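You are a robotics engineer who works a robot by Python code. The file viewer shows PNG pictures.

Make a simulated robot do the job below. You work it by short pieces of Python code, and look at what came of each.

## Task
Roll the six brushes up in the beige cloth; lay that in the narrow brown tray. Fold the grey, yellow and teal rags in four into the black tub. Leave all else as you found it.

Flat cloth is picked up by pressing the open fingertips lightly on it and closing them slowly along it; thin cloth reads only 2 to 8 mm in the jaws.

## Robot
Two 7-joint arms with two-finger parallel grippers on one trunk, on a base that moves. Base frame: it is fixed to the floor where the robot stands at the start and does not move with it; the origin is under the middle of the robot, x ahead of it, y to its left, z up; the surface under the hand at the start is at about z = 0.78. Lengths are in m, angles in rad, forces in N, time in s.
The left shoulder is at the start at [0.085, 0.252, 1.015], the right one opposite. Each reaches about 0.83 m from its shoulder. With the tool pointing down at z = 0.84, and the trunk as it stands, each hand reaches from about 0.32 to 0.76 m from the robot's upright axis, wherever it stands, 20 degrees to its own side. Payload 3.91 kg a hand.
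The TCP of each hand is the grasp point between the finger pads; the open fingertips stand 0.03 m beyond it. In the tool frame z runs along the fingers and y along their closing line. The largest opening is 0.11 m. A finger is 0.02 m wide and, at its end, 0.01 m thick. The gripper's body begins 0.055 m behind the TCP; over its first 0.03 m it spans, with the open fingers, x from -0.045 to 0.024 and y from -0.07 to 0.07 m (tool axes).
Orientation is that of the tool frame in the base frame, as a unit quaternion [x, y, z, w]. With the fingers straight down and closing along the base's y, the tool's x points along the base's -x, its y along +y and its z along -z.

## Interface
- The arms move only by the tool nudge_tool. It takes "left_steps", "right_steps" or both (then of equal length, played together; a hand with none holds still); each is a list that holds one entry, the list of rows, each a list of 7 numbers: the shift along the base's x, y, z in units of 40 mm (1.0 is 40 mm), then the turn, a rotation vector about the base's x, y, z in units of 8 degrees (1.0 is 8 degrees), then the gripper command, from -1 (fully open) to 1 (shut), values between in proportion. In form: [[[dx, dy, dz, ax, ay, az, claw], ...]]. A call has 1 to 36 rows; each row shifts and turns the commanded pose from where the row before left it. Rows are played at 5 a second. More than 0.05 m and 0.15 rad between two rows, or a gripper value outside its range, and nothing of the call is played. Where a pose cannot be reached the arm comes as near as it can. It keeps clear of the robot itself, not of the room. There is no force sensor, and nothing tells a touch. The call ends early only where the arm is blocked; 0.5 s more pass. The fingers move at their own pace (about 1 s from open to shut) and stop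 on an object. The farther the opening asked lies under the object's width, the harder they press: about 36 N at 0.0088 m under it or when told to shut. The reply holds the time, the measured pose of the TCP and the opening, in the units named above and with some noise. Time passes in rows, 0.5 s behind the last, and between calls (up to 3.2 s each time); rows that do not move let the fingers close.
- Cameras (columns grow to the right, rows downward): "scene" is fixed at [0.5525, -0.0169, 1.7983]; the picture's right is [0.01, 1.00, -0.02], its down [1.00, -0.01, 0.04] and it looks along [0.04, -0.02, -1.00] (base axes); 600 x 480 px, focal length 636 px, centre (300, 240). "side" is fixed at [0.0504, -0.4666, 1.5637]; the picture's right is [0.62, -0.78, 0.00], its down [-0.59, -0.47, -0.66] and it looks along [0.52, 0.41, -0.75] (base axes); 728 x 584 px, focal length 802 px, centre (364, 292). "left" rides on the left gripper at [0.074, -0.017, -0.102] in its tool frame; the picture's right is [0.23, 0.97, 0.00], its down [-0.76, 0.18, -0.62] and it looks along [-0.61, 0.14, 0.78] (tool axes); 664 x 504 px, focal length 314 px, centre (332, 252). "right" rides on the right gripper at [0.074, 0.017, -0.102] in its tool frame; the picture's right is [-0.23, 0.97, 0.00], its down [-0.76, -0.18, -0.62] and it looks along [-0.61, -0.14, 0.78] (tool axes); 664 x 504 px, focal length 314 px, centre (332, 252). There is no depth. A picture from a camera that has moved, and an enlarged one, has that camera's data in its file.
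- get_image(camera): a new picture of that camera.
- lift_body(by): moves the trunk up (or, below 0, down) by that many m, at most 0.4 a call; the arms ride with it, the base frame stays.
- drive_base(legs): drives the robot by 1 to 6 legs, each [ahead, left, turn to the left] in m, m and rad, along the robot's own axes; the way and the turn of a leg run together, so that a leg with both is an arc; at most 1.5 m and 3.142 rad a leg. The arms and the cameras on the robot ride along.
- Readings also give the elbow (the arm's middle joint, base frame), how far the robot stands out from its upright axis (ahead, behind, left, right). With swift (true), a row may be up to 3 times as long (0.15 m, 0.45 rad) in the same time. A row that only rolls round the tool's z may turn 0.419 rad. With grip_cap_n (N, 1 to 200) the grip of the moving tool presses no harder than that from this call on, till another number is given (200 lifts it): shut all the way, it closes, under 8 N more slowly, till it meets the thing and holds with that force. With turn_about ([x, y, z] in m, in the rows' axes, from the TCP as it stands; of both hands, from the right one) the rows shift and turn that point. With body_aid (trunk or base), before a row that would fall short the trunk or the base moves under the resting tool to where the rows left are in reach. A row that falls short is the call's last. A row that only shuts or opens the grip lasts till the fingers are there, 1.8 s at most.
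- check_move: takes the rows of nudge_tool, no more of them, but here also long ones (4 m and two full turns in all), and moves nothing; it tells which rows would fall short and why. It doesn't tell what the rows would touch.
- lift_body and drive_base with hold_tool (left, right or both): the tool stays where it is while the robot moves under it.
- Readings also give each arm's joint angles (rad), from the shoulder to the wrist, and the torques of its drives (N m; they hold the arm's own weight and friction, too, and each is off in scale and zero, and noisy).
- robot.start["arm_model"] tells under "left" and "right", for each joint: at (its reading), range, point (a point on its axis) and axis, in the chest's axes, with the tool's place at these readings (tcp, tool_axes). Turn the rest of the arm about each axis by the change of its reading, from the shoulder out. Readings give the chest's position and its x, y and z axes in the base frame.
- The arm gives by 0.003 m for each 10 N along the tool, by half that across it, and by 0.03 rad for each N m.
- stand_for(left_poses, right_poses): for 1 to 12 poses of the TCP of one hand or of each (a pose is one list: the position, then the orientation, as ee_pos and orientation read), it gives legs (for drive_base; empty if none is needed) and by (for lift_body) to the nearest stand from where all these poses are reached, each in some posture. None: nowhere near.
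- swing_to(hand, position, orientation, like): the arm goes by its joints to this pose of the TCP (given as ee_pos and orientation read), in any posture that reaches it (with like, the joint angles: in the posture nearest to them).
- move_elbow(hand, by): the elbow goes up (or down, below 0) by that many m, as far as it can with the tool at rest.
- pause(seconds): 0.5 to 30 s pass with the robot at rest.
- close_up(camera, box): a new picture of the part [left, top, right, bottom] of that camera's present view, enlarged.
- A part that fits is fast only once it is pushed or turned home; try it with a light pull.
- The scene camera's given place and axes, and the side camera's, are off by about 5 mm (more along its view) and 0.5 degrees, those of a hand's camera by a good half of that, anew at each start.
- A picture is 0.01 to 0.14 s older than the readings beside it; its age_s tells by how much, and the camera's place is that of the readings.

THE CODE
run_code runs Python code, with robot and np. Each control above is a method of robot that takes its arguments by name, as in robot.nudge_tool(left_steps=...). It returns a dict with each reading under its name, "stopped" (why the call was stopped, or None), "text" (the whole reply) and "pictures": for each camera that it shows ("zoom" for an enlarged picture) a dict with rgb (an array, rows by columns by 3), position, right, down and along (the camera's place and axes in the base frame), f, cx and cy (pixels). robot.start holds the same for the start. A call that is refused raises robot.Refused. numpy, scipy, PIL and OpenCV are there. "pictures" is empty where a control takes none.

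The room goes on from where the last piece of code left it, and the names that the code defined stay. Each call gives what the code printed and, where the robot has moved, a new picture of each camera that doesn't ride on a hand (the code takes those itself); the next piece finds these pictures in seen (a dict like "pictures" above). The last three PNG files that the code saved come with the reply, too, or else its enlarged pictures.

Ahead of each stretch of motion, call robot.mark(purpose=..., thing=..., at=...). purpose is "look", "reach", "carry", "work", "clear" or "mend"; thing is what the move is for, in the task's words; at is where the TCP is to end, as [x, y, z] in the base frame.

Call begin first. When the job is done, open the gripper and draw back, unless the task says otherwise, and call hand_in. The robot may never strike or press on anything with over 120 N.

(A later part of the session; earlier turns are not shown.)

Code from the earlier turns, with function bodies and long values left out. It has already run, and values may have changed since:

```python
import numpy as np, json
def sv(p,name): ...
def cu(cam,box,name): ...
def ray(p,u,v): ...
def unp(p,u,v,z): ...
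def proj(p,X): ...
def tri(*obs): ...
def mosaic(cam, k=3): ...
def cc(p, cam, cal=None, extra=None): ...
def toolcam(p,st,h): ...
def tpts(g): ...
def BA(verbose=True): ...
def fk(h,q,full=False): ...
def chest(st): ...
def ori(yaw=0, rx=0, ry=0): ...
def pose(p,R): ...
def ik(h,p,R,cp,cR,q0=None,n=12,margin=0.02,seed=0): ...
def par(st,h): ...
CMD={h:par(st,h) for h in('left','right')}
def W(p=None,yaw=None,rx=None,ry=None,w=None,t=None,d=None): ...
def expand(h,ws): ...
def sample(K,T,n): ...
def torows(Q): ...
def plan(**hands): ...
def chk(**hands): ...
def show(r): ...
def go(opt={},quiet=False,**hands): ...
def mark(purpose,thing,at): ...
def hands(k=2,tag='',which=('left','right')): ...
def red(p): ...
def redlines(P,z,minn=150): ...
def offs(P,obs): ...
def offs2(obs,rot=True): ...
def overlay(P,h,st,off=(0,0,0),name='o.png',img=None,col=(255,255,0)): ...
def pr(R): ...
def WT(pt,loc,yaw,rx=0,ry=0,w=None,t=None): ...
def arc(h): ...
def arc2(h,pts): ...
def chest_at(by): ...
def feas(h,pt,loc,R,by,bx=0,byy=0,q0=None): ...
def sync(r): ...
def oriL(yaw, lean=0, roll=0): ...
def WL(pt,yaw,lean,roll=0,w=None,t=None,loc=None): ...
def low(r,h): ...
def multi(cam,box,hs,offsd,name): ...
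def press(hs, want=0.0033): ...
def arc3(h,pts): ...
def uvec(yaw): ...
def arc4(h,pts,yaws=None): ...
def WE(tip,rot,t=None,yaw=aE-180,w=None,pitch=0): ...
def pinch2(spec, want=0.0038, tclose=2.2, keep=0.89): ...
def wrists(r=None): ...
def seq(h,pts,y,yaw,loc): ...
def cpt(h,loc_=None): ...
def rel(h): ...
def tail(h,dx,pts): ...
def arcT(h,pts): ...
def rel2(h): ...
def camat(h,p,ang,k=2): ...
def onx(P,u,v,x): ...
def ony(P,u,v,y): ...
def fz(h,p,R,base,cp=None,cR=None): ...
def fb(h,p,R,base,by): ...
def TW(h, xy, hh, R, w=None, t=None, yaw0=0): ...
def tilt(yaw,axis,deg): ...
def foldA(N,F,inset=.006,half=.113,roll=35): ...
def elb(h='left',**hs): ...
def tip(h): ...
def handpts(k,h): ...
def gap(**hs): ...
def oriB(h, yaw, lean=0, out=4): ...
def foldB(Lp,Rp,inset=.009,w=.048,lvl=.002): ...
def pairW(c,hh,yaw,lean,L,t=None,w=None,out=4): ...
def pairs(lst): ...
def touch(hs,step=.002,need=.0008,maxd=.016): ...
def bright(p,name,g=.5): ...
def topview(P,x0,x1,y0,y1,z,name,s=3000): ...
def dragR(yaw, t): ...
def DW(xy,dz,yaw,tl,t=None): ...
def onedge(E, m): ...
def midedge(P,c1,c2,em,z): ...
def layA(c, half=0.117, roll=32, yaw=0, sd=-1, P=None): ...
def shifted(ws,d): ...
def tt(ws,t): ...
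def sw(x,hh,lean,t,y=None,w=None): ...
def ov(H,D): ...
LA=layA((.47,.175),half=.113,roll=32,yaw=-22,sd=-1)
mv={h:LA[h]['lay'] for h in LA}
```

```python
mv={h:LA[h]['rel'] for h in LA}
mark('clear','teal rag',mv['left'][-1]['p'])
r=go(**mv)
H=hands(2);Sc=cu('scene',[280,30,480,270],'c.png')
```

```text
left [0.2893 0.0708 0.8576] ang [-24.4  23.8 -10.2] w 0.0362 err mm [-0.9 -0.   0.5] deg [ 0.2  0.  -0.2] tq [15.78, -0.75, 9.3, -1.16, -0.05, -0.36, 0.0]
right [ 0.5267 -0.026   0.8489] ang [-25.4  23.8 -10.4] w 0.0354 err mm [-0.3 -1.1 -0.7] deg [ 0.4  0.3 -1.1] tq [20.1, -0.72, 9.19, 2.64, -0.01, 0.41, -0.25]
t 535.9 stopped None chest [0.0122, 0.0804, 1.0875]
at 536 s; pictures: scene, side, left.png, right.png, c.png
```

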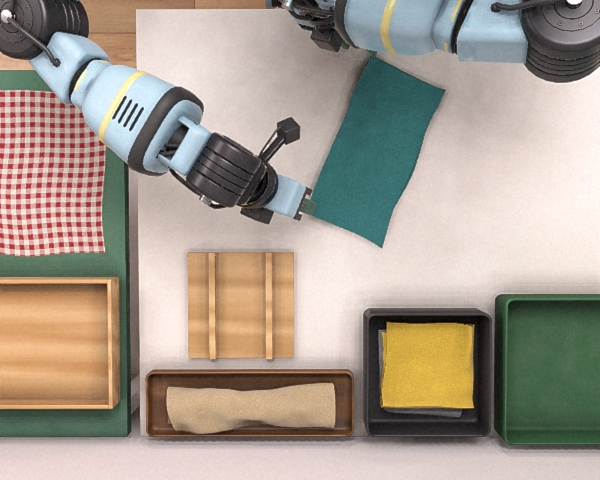

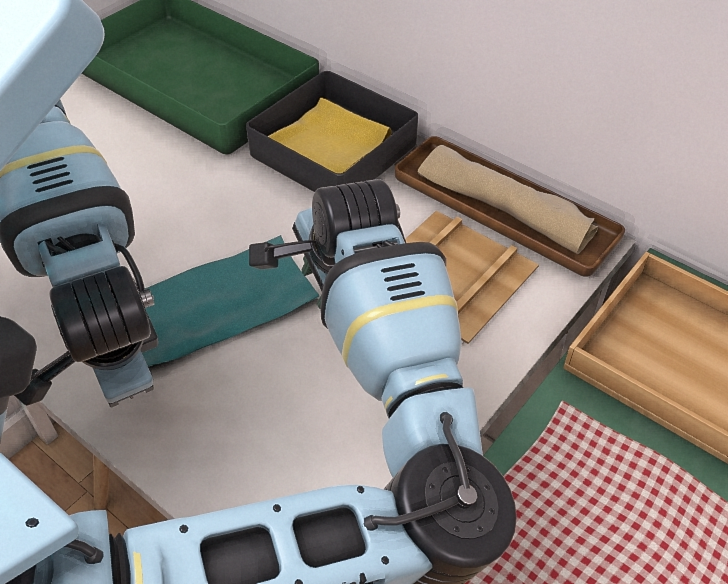

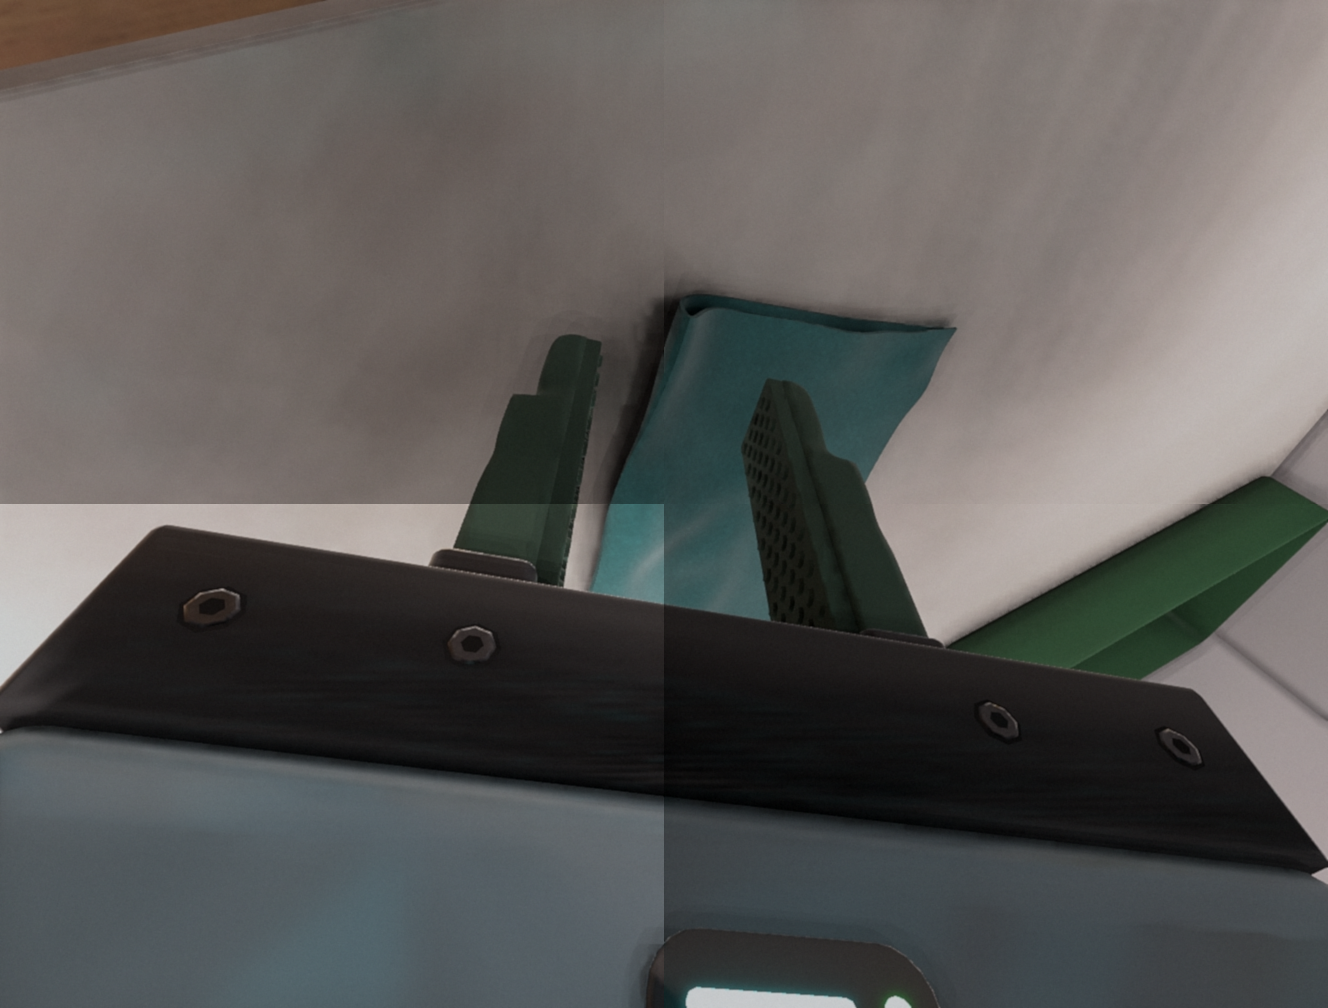

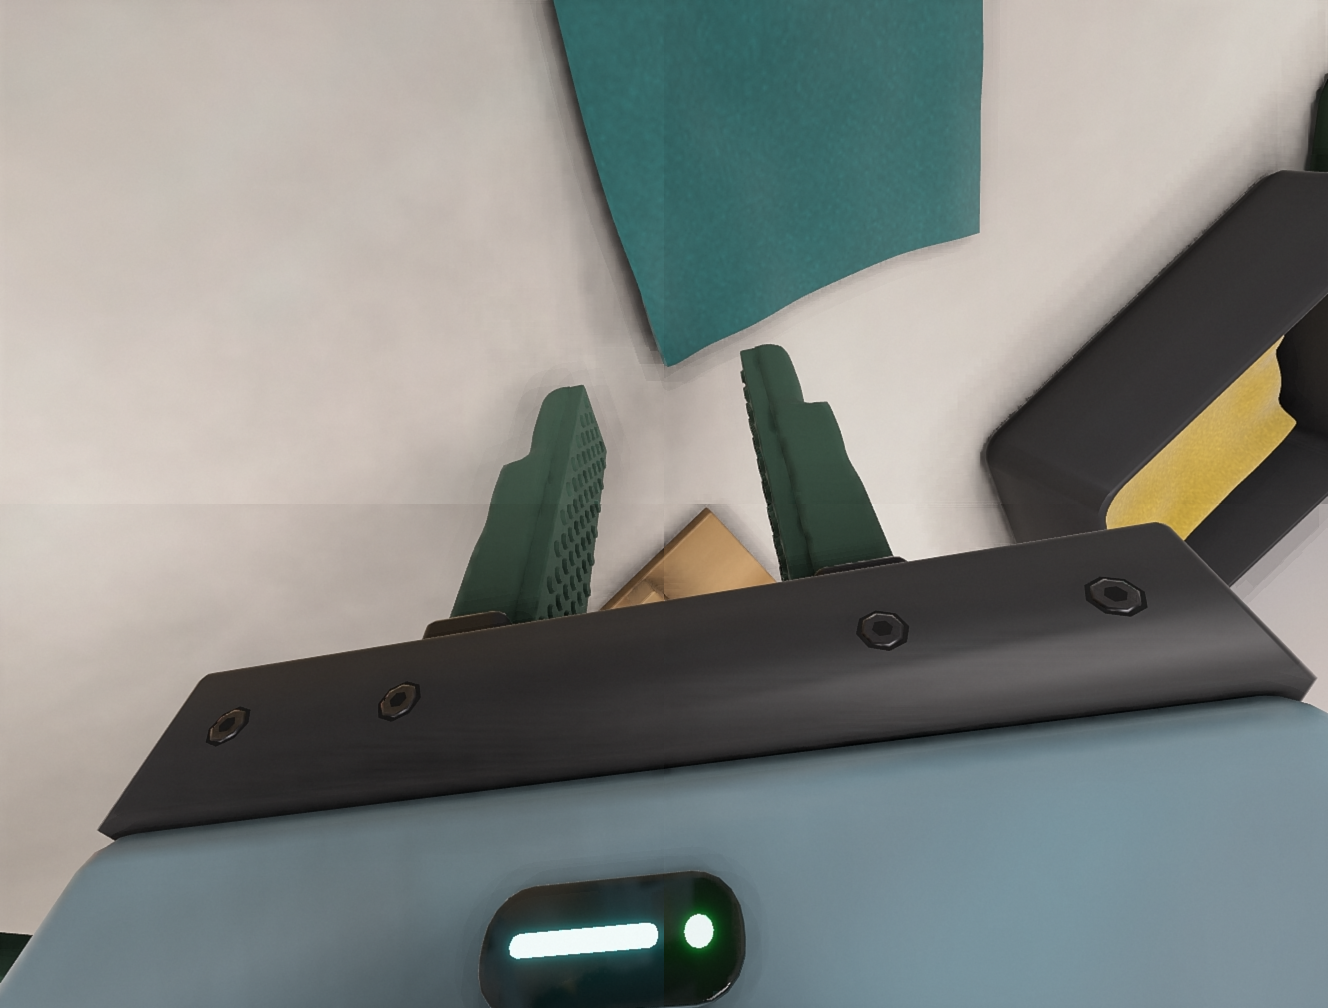

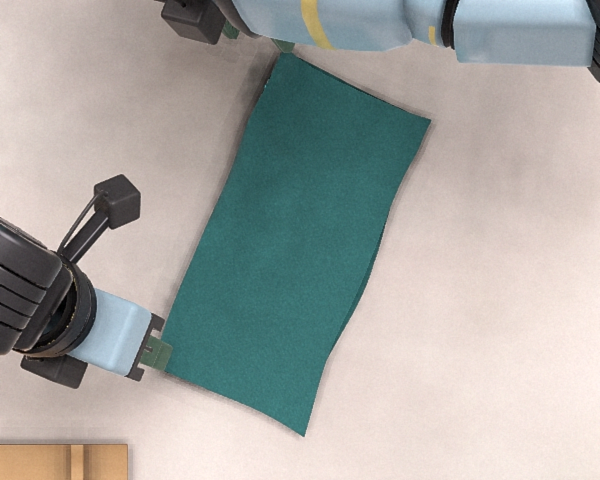

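```python
Scc=cc(Sc,'scene')
nr,nl,fr,fl=[unp(Scc,*uv,z)[:2] for uv,z in(((280,52),.79),((431,120),.782),((162,368),.79),((304,436),.782))]
print(nr,nl,fr,fl)
print(unp(H['left'],680,300,.79),unp(H['left'],957,328,.786),unp(H['right'],669,367,.784),unp(H['right'],979,233,.78))
c0=(nr+nl+fr+fl)/4;e=(fr+fl-nr-nl);e/=np.linalg.norm(e);u=np.array([-e[1],e[0]])
EL=[unp(Scc,*uv,.782)[:2] for uv in((398,192),(385,228),(372,258),(358,297),(340,335))]
ER=[unp(Scc,*uv,.79)[:2] for uv in((245,135),(235,168),(214,212),(197,255),(180,297))]
def cross(E):
    s=[(p-c0)@e for p in E];t=[(p-c0)@u for p in E];return c0+u*np.interp(0,s,t)
Lp,Rp=cross(EL),cross(ER);print(c0,Lp,Rp,np.linalg.norm(Lp-Rp))
FB,yB=foldB(Lp,Rp,inset=.011);print(yB)
mv={'left':[W([.375,.175,.872],yaw=-62,rx=8,ry=-3,w=.044,t=1.4)]+tt(FB['left']['pre'],1.4),
    'right':[W([.485,-.015,.865],yaw=20,rx=10,ry=-4,w=.044,t=1.4)]+tt(FB['right']['pre'],1.4)}
rr=chk(**mv);g=gap(**mv);o=elb(**mv)
```

```text
[0.3004 0.1006] [0.3535 0.2207] [0.5472 0.0049] [0.6029 0.1178]
[0.293  0.1064 0.79  ] [0.3497 0.2248 0.786 ] [ 0.5481 -0.0021  0.784 ] [0.6003 0.1132 0.78  ]
[0.451 0.111] [0.4741 0.1687] [0.4254 0.0472] 0.1308978987407293
-21.816196466949847
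17 rows: every row is in reach
hand gap min 0.028 at 17 of 18
left elbow y max 0.457 end [0.343 0.448 1.085] z min 1.085 wrist y max 0.173
at 536 s; pictures: scene, side
```

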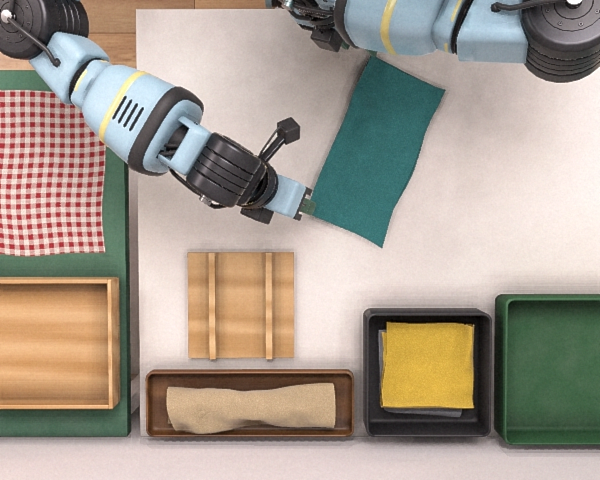

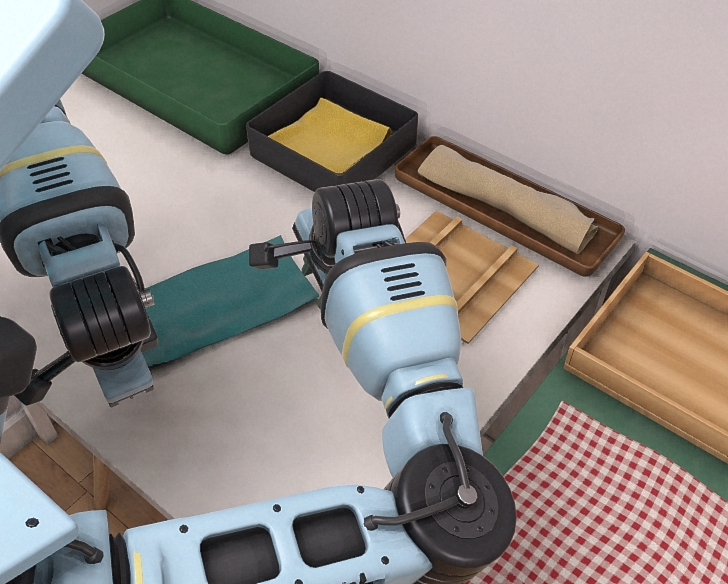

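```python
mark('reach','teal rag',FB['left']['down'][-1]['p'])
r=go(**mv)
H=hands(3);ov(H,FB)
```

```text
left [0.4703 0.1599 0.8503] ang [-111.9   -3.6    1.4] w 0.0481 err mm [-0.5 -0.5  0.4] deg [ 0.1 -0.1 -0. ] tq [20.4, -1.83, 10.43, -0.54, -0.12, 0.14, 0.03]
right [0.4284 0.0537 0.8419] ang [67.2  3.9 -1.5] w 0.0478 err mm [-0.4 -1.7 -0.5] deg [ 0.2  0.  -1. ] tq [18.91, -0.96, 9.21, 1.94, -0.19, 0.18, -0.2]
t 539.6 stopped None chest [0.0124, 0.0804, 1.0865]
at 540 s; pictures: scene, side, left.png, right.png
```

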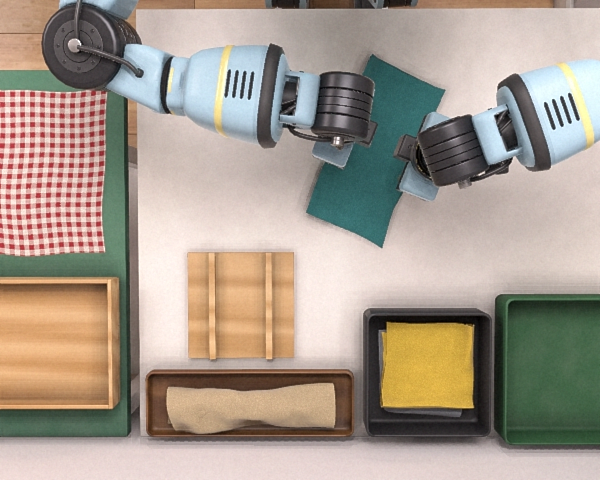

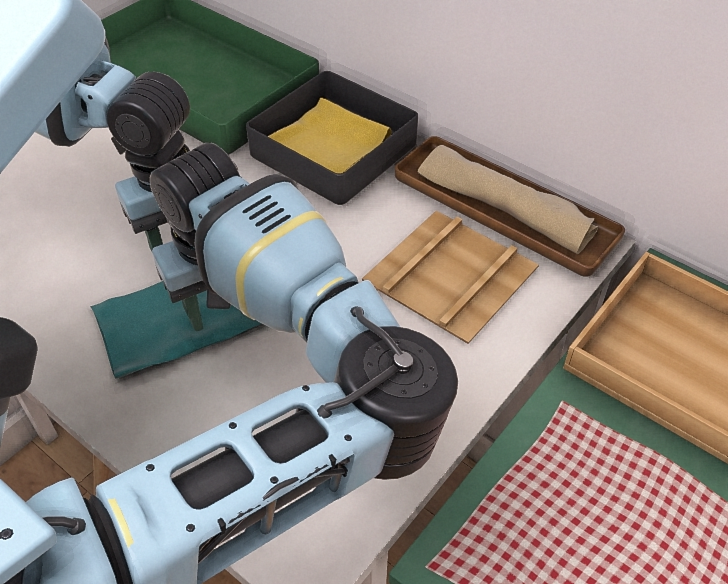

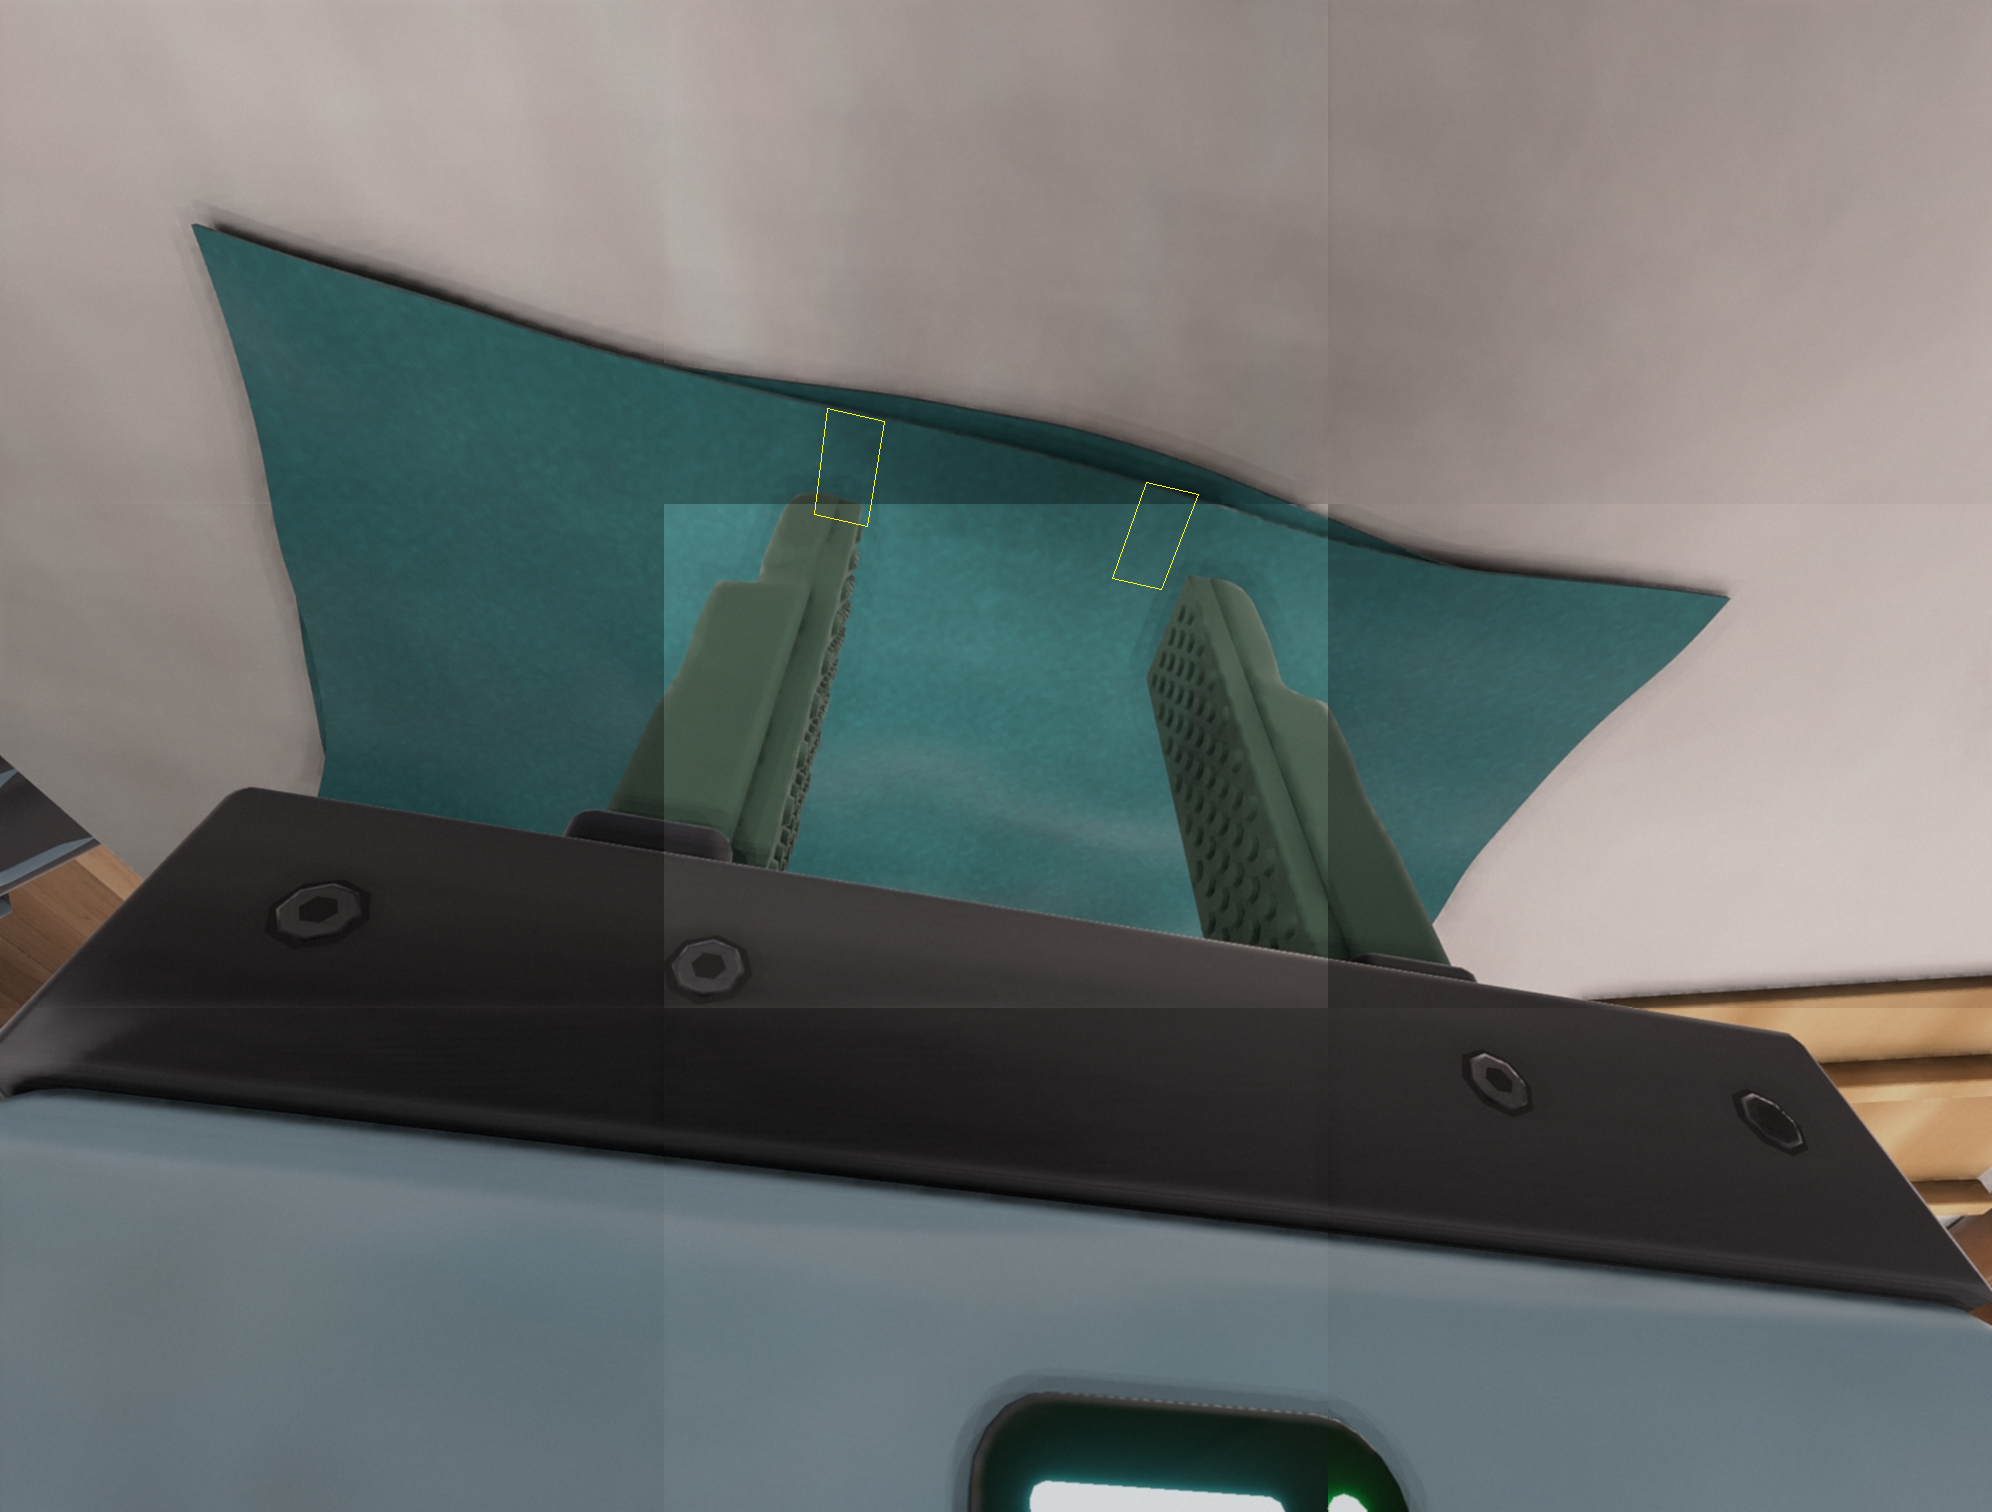

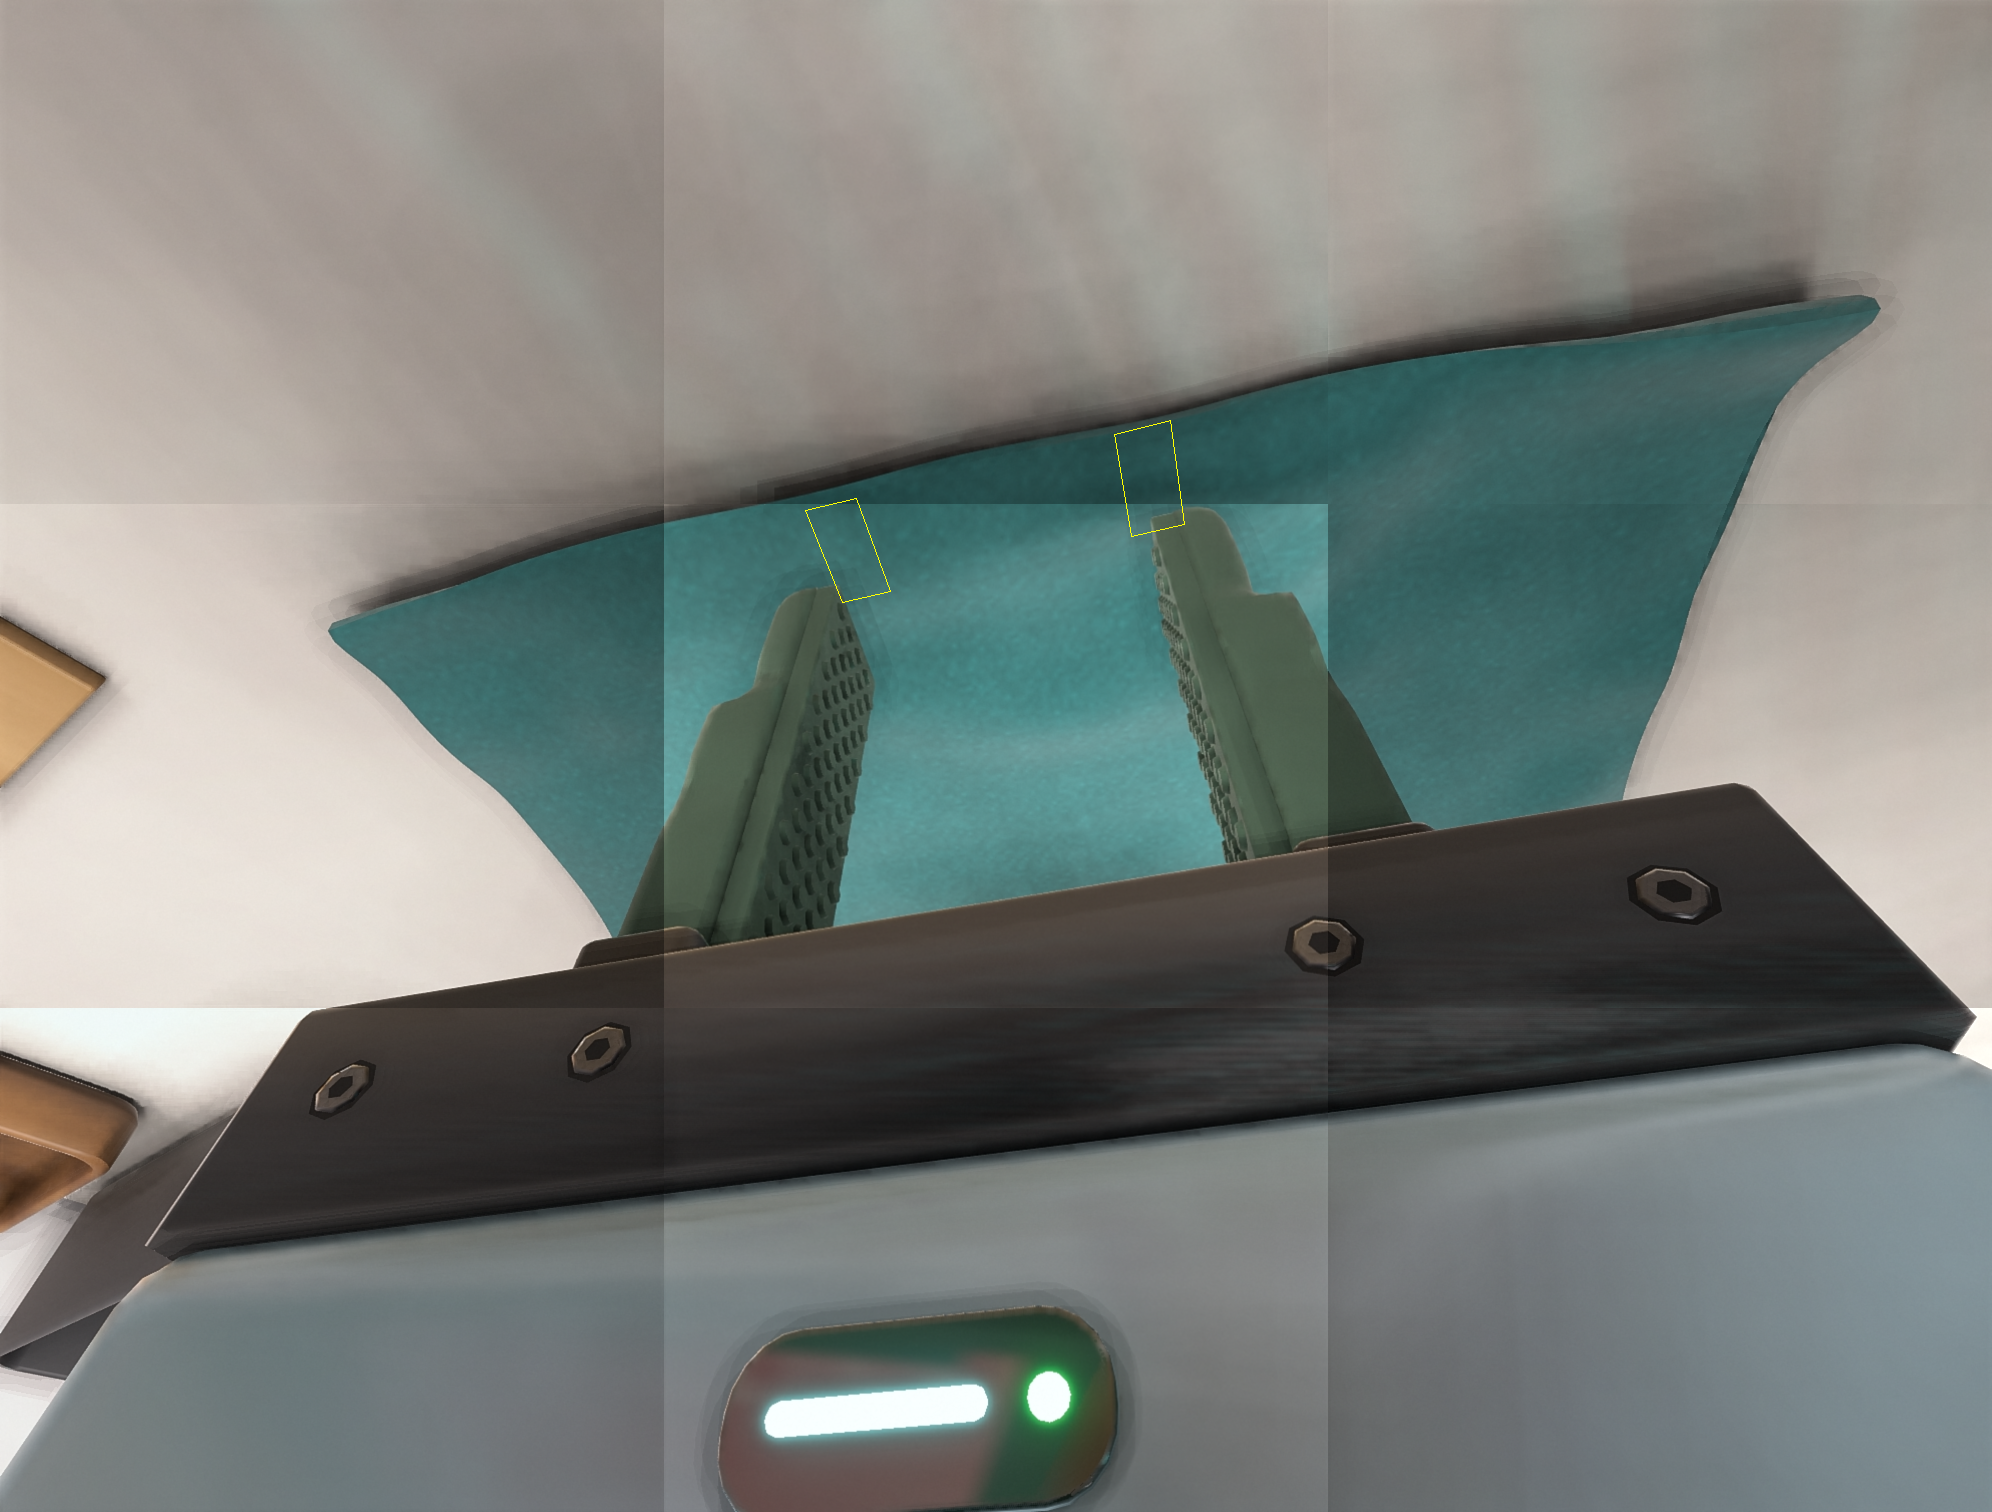

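```python
ML=midedge(H['left'],(193,225),(1729,599),(1010,453),.786)[:2];MR=midedge(H['right'],(329,631),(1879,307),(1000,448),.787)[:2]
uB=(Lp-Rp)/np.linalg.norm(Lp-Rp);eB=np.array([uB[1],-uB[0]])
print((ML-Lp)@eB,(MR-Rp)@eB,(ML-Lp)@uB,(MR-Rp)@uB)
sh=((ML-Lp)@eB+(MR-Rp)@eB)/2;print(sh)
FB,yB=foldB(Lp-uB*.003+eB*sh,Rp-uB*.001+eB*sh,inset=.011)
mv={h:FB[h]['down'] for h in FB}
rr=chk(**mv);g=gap(**mv);assert abs(sh)<.006 and g>.022
r=go(**mv)
H=hands(1)
```

```text
[0.3521 0.2223 0.786 ] [0.6088 0.1172 0.786 ] 0.2774 [0.4785 0.165  0.786 ]
[ 0.545  -0.0028  0.787 ] [0.2958 0.1067 0.787 ] 0.2722 [0.4174 0.045  0.787 ]
0.005479214456594031 -0.006702749828700034 -0.001797908279417723 -0.004994903883423924
-0.0006117676860530013
6 rows: every row is in reach
hand gap min 0.026 at 3 of 7
left [0.468  0.1571 0.8178] ang [-111.7   -3.5    1.3] w 0.0481 err mm [-1.1 -0.7  3.4] deg [ 0.2 -0.1  0.1] tq [17.6, -2.89, 8.33, -0.77, -0.16, 0.19, 0.03]
right [0.427  0.053  0.8077] ang [67.   3.8 -1.6] w 0.0478 err mm [-0.8 -1.7  0.8] deg [ 0.1 -0.  -1.1] tq [18.49, -2.08, 8.88, 2.34, -0.08, 0.02, -0.25]
t 541.1 stopped None chest [0.0117, 0.0807, 1.0868]
at 541 s; pictures: scene, side, left.png, right.png
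```

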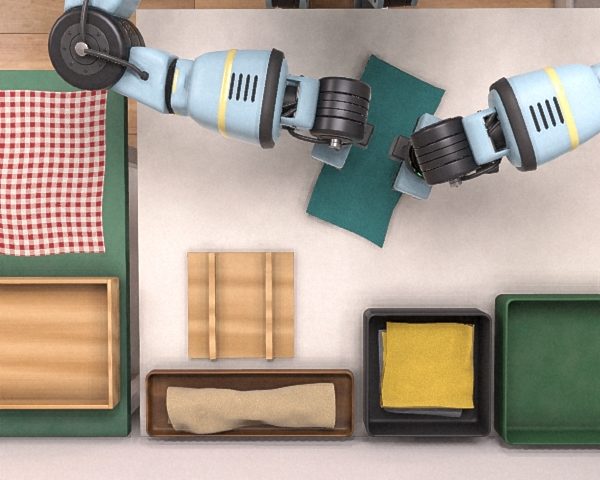

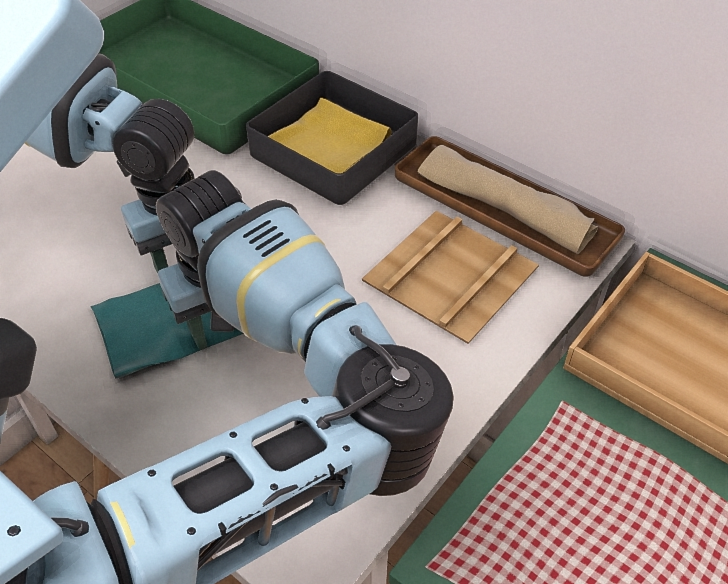

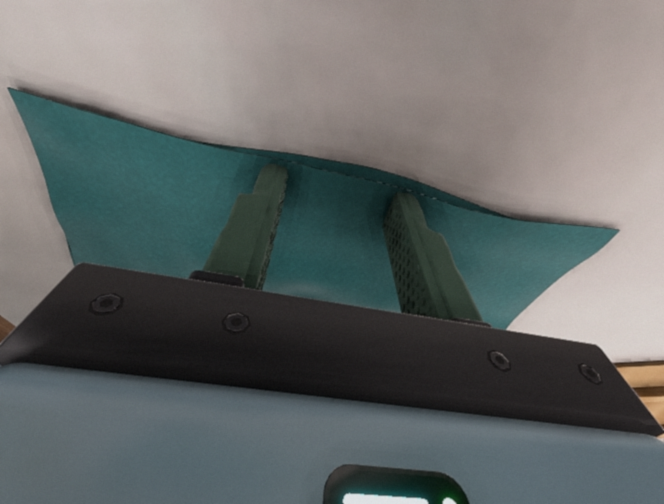

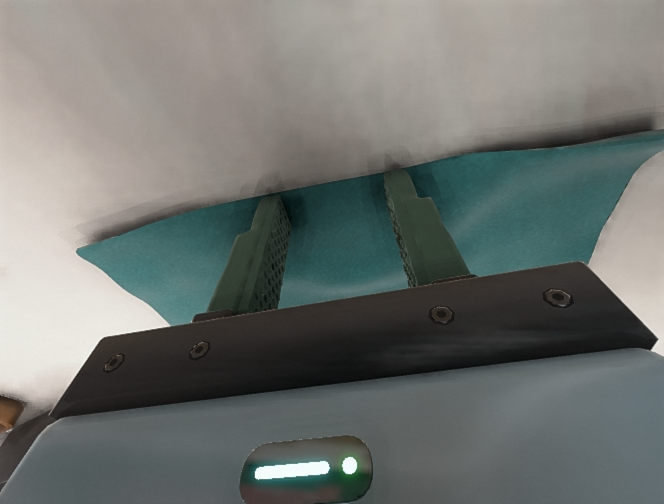

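```python
mark('work','teal rag',CMD['left'][:3])
ws={h:[W(d=[0,0,-dz],w=CMD[h][6]*.92,t=.3),W(w=0,t=2.2),W(t=.2)] for h,dz in(('left',.0009),('right',.003))}
rr=chk(**ws);assert 'every row' in rr['text']
r=go(**ws)
H=hands(2)
```

```text
14 rows: every row is in reach
left [0.4676 0.1569 0.8178] ang [-112.2   -3.7    1.2] w 0.01 err mm [-1.5 -0.9  4.3] deg [-0.  -0.3 -0.3] tq [17.08, -1.33, 7.39, -1.34, -0.55, 0.03, 0.01]
right [0.4277 0.0536 0.8082] ang [67.   4.  -1.9] w 0.0089 err mm [-0.1 -1.1  4.3] deg [ 0.3 -0.3 -1.1] tq [15.46, -0.86, 6.2, 2.1, 0.05, -0.3, -0.22]
t 554.8 stopped None chest [0.0113, 0.0806, 1.0867]
at 555 s; pictures: scene, side, left.png, right.png
```

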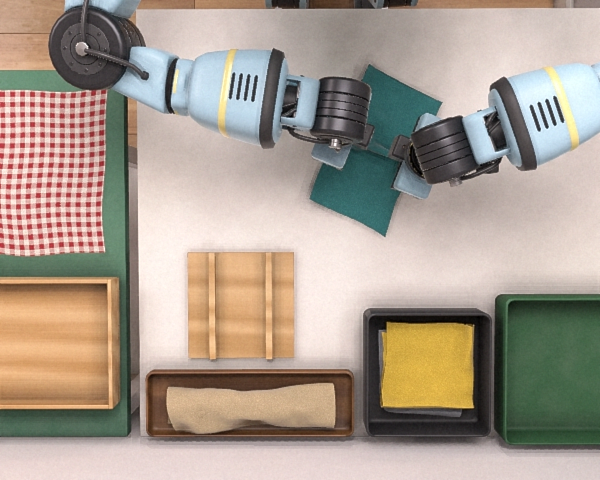

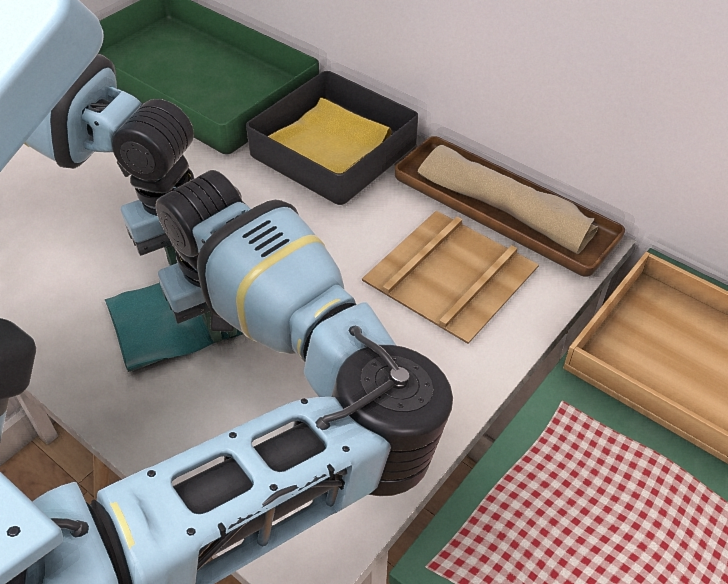

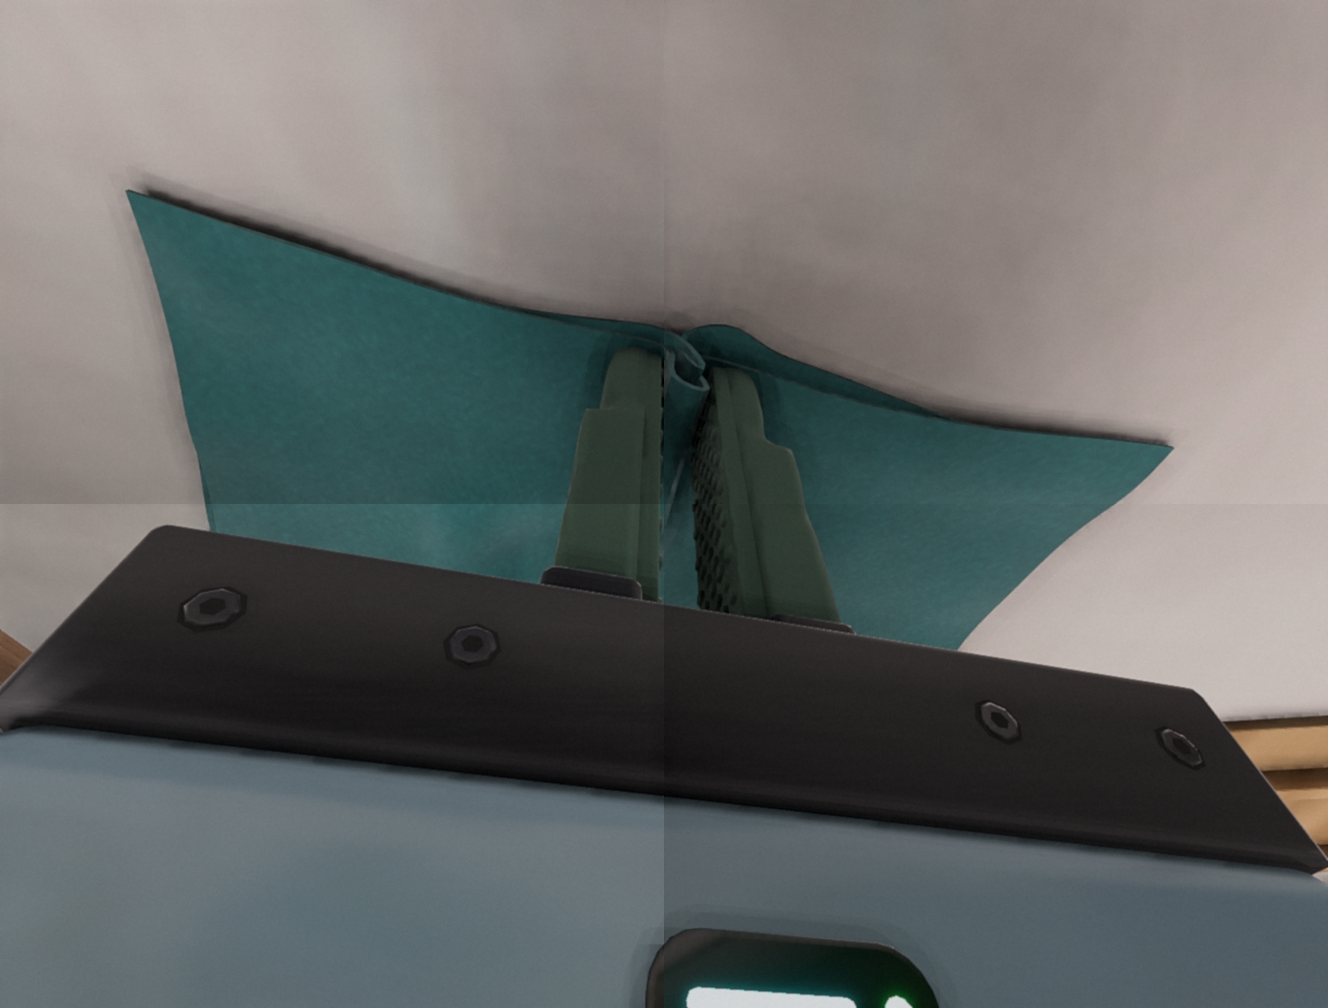

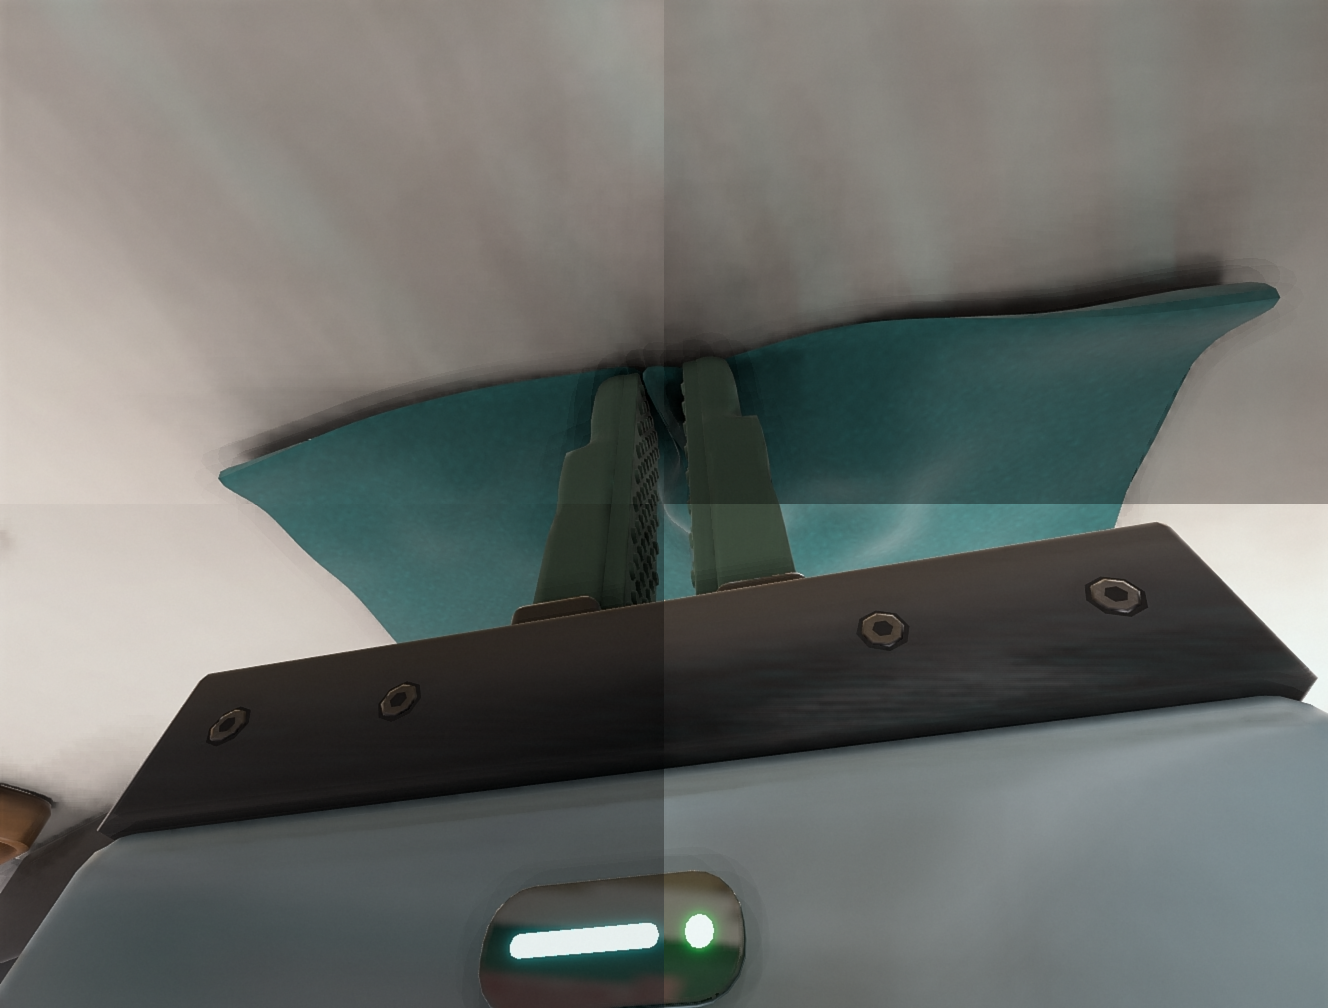

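```python
tl,tr_=tip('left'),tip('right');LB=np.linalg.norm((tl-tr_)[:2]);cB=(tl+tr_)[:2]/2;print(LB,cB,yB)
yT2=.180;cT=np.array([.645-.1245,yT2-.0845])
mv=pairs([pairW(cB,.004,yB,0,LB,t=.8),pairW(cB,.03,yB,0,LB,t=.8),pairW(cB+[.006,0],.115,yB*.9,0,LB,t=1.2),pairW(cT,.162,0,0,LB,t=1.6)])
rr=chk(**mv);g=gap(**mv);o=elb(**mv);assert 'every row' in rr['text'] and g>.02
mark('carry','teal rag',mv['left'][-1]['p'])
r=go(**mv)
H=hands(2)
```

```text
0.1068978987407293 [0.4485 0.1063] -21.81619646694982
22 rows: every row is in reach
hand gap min 0.024 at 18 of 23
left elbow y max 0.448 end [0.345 0.417 1.146] z min 1.064 wrist y max 0.171
left [0.5198 0.151  0.9774] ang [-90.2  -4.3   0.1] w 0.0097 err mm [-0.7 -0.   0.5] deg [-0.3  0.1 -0.2] tq [21.67, -1.89, 9.79, -1.76, -0.15, -0.06, 0.07]
right [0.5205 0.0386 0.9691] ang [89.1  4.1  0. ] w 0.0027 err mm [ 0.  -1.4 -0.3] deg [ 0.1  0.1 -0.9] tq [21.42, -1.45, 8.49, 1.05, -0.22, -0.09, -0.28]
t 559.7 stopped None chest [0.0124, 0.0803, 1.0873]
at 560 s; pictures: scene, side, left.png, right.png
```

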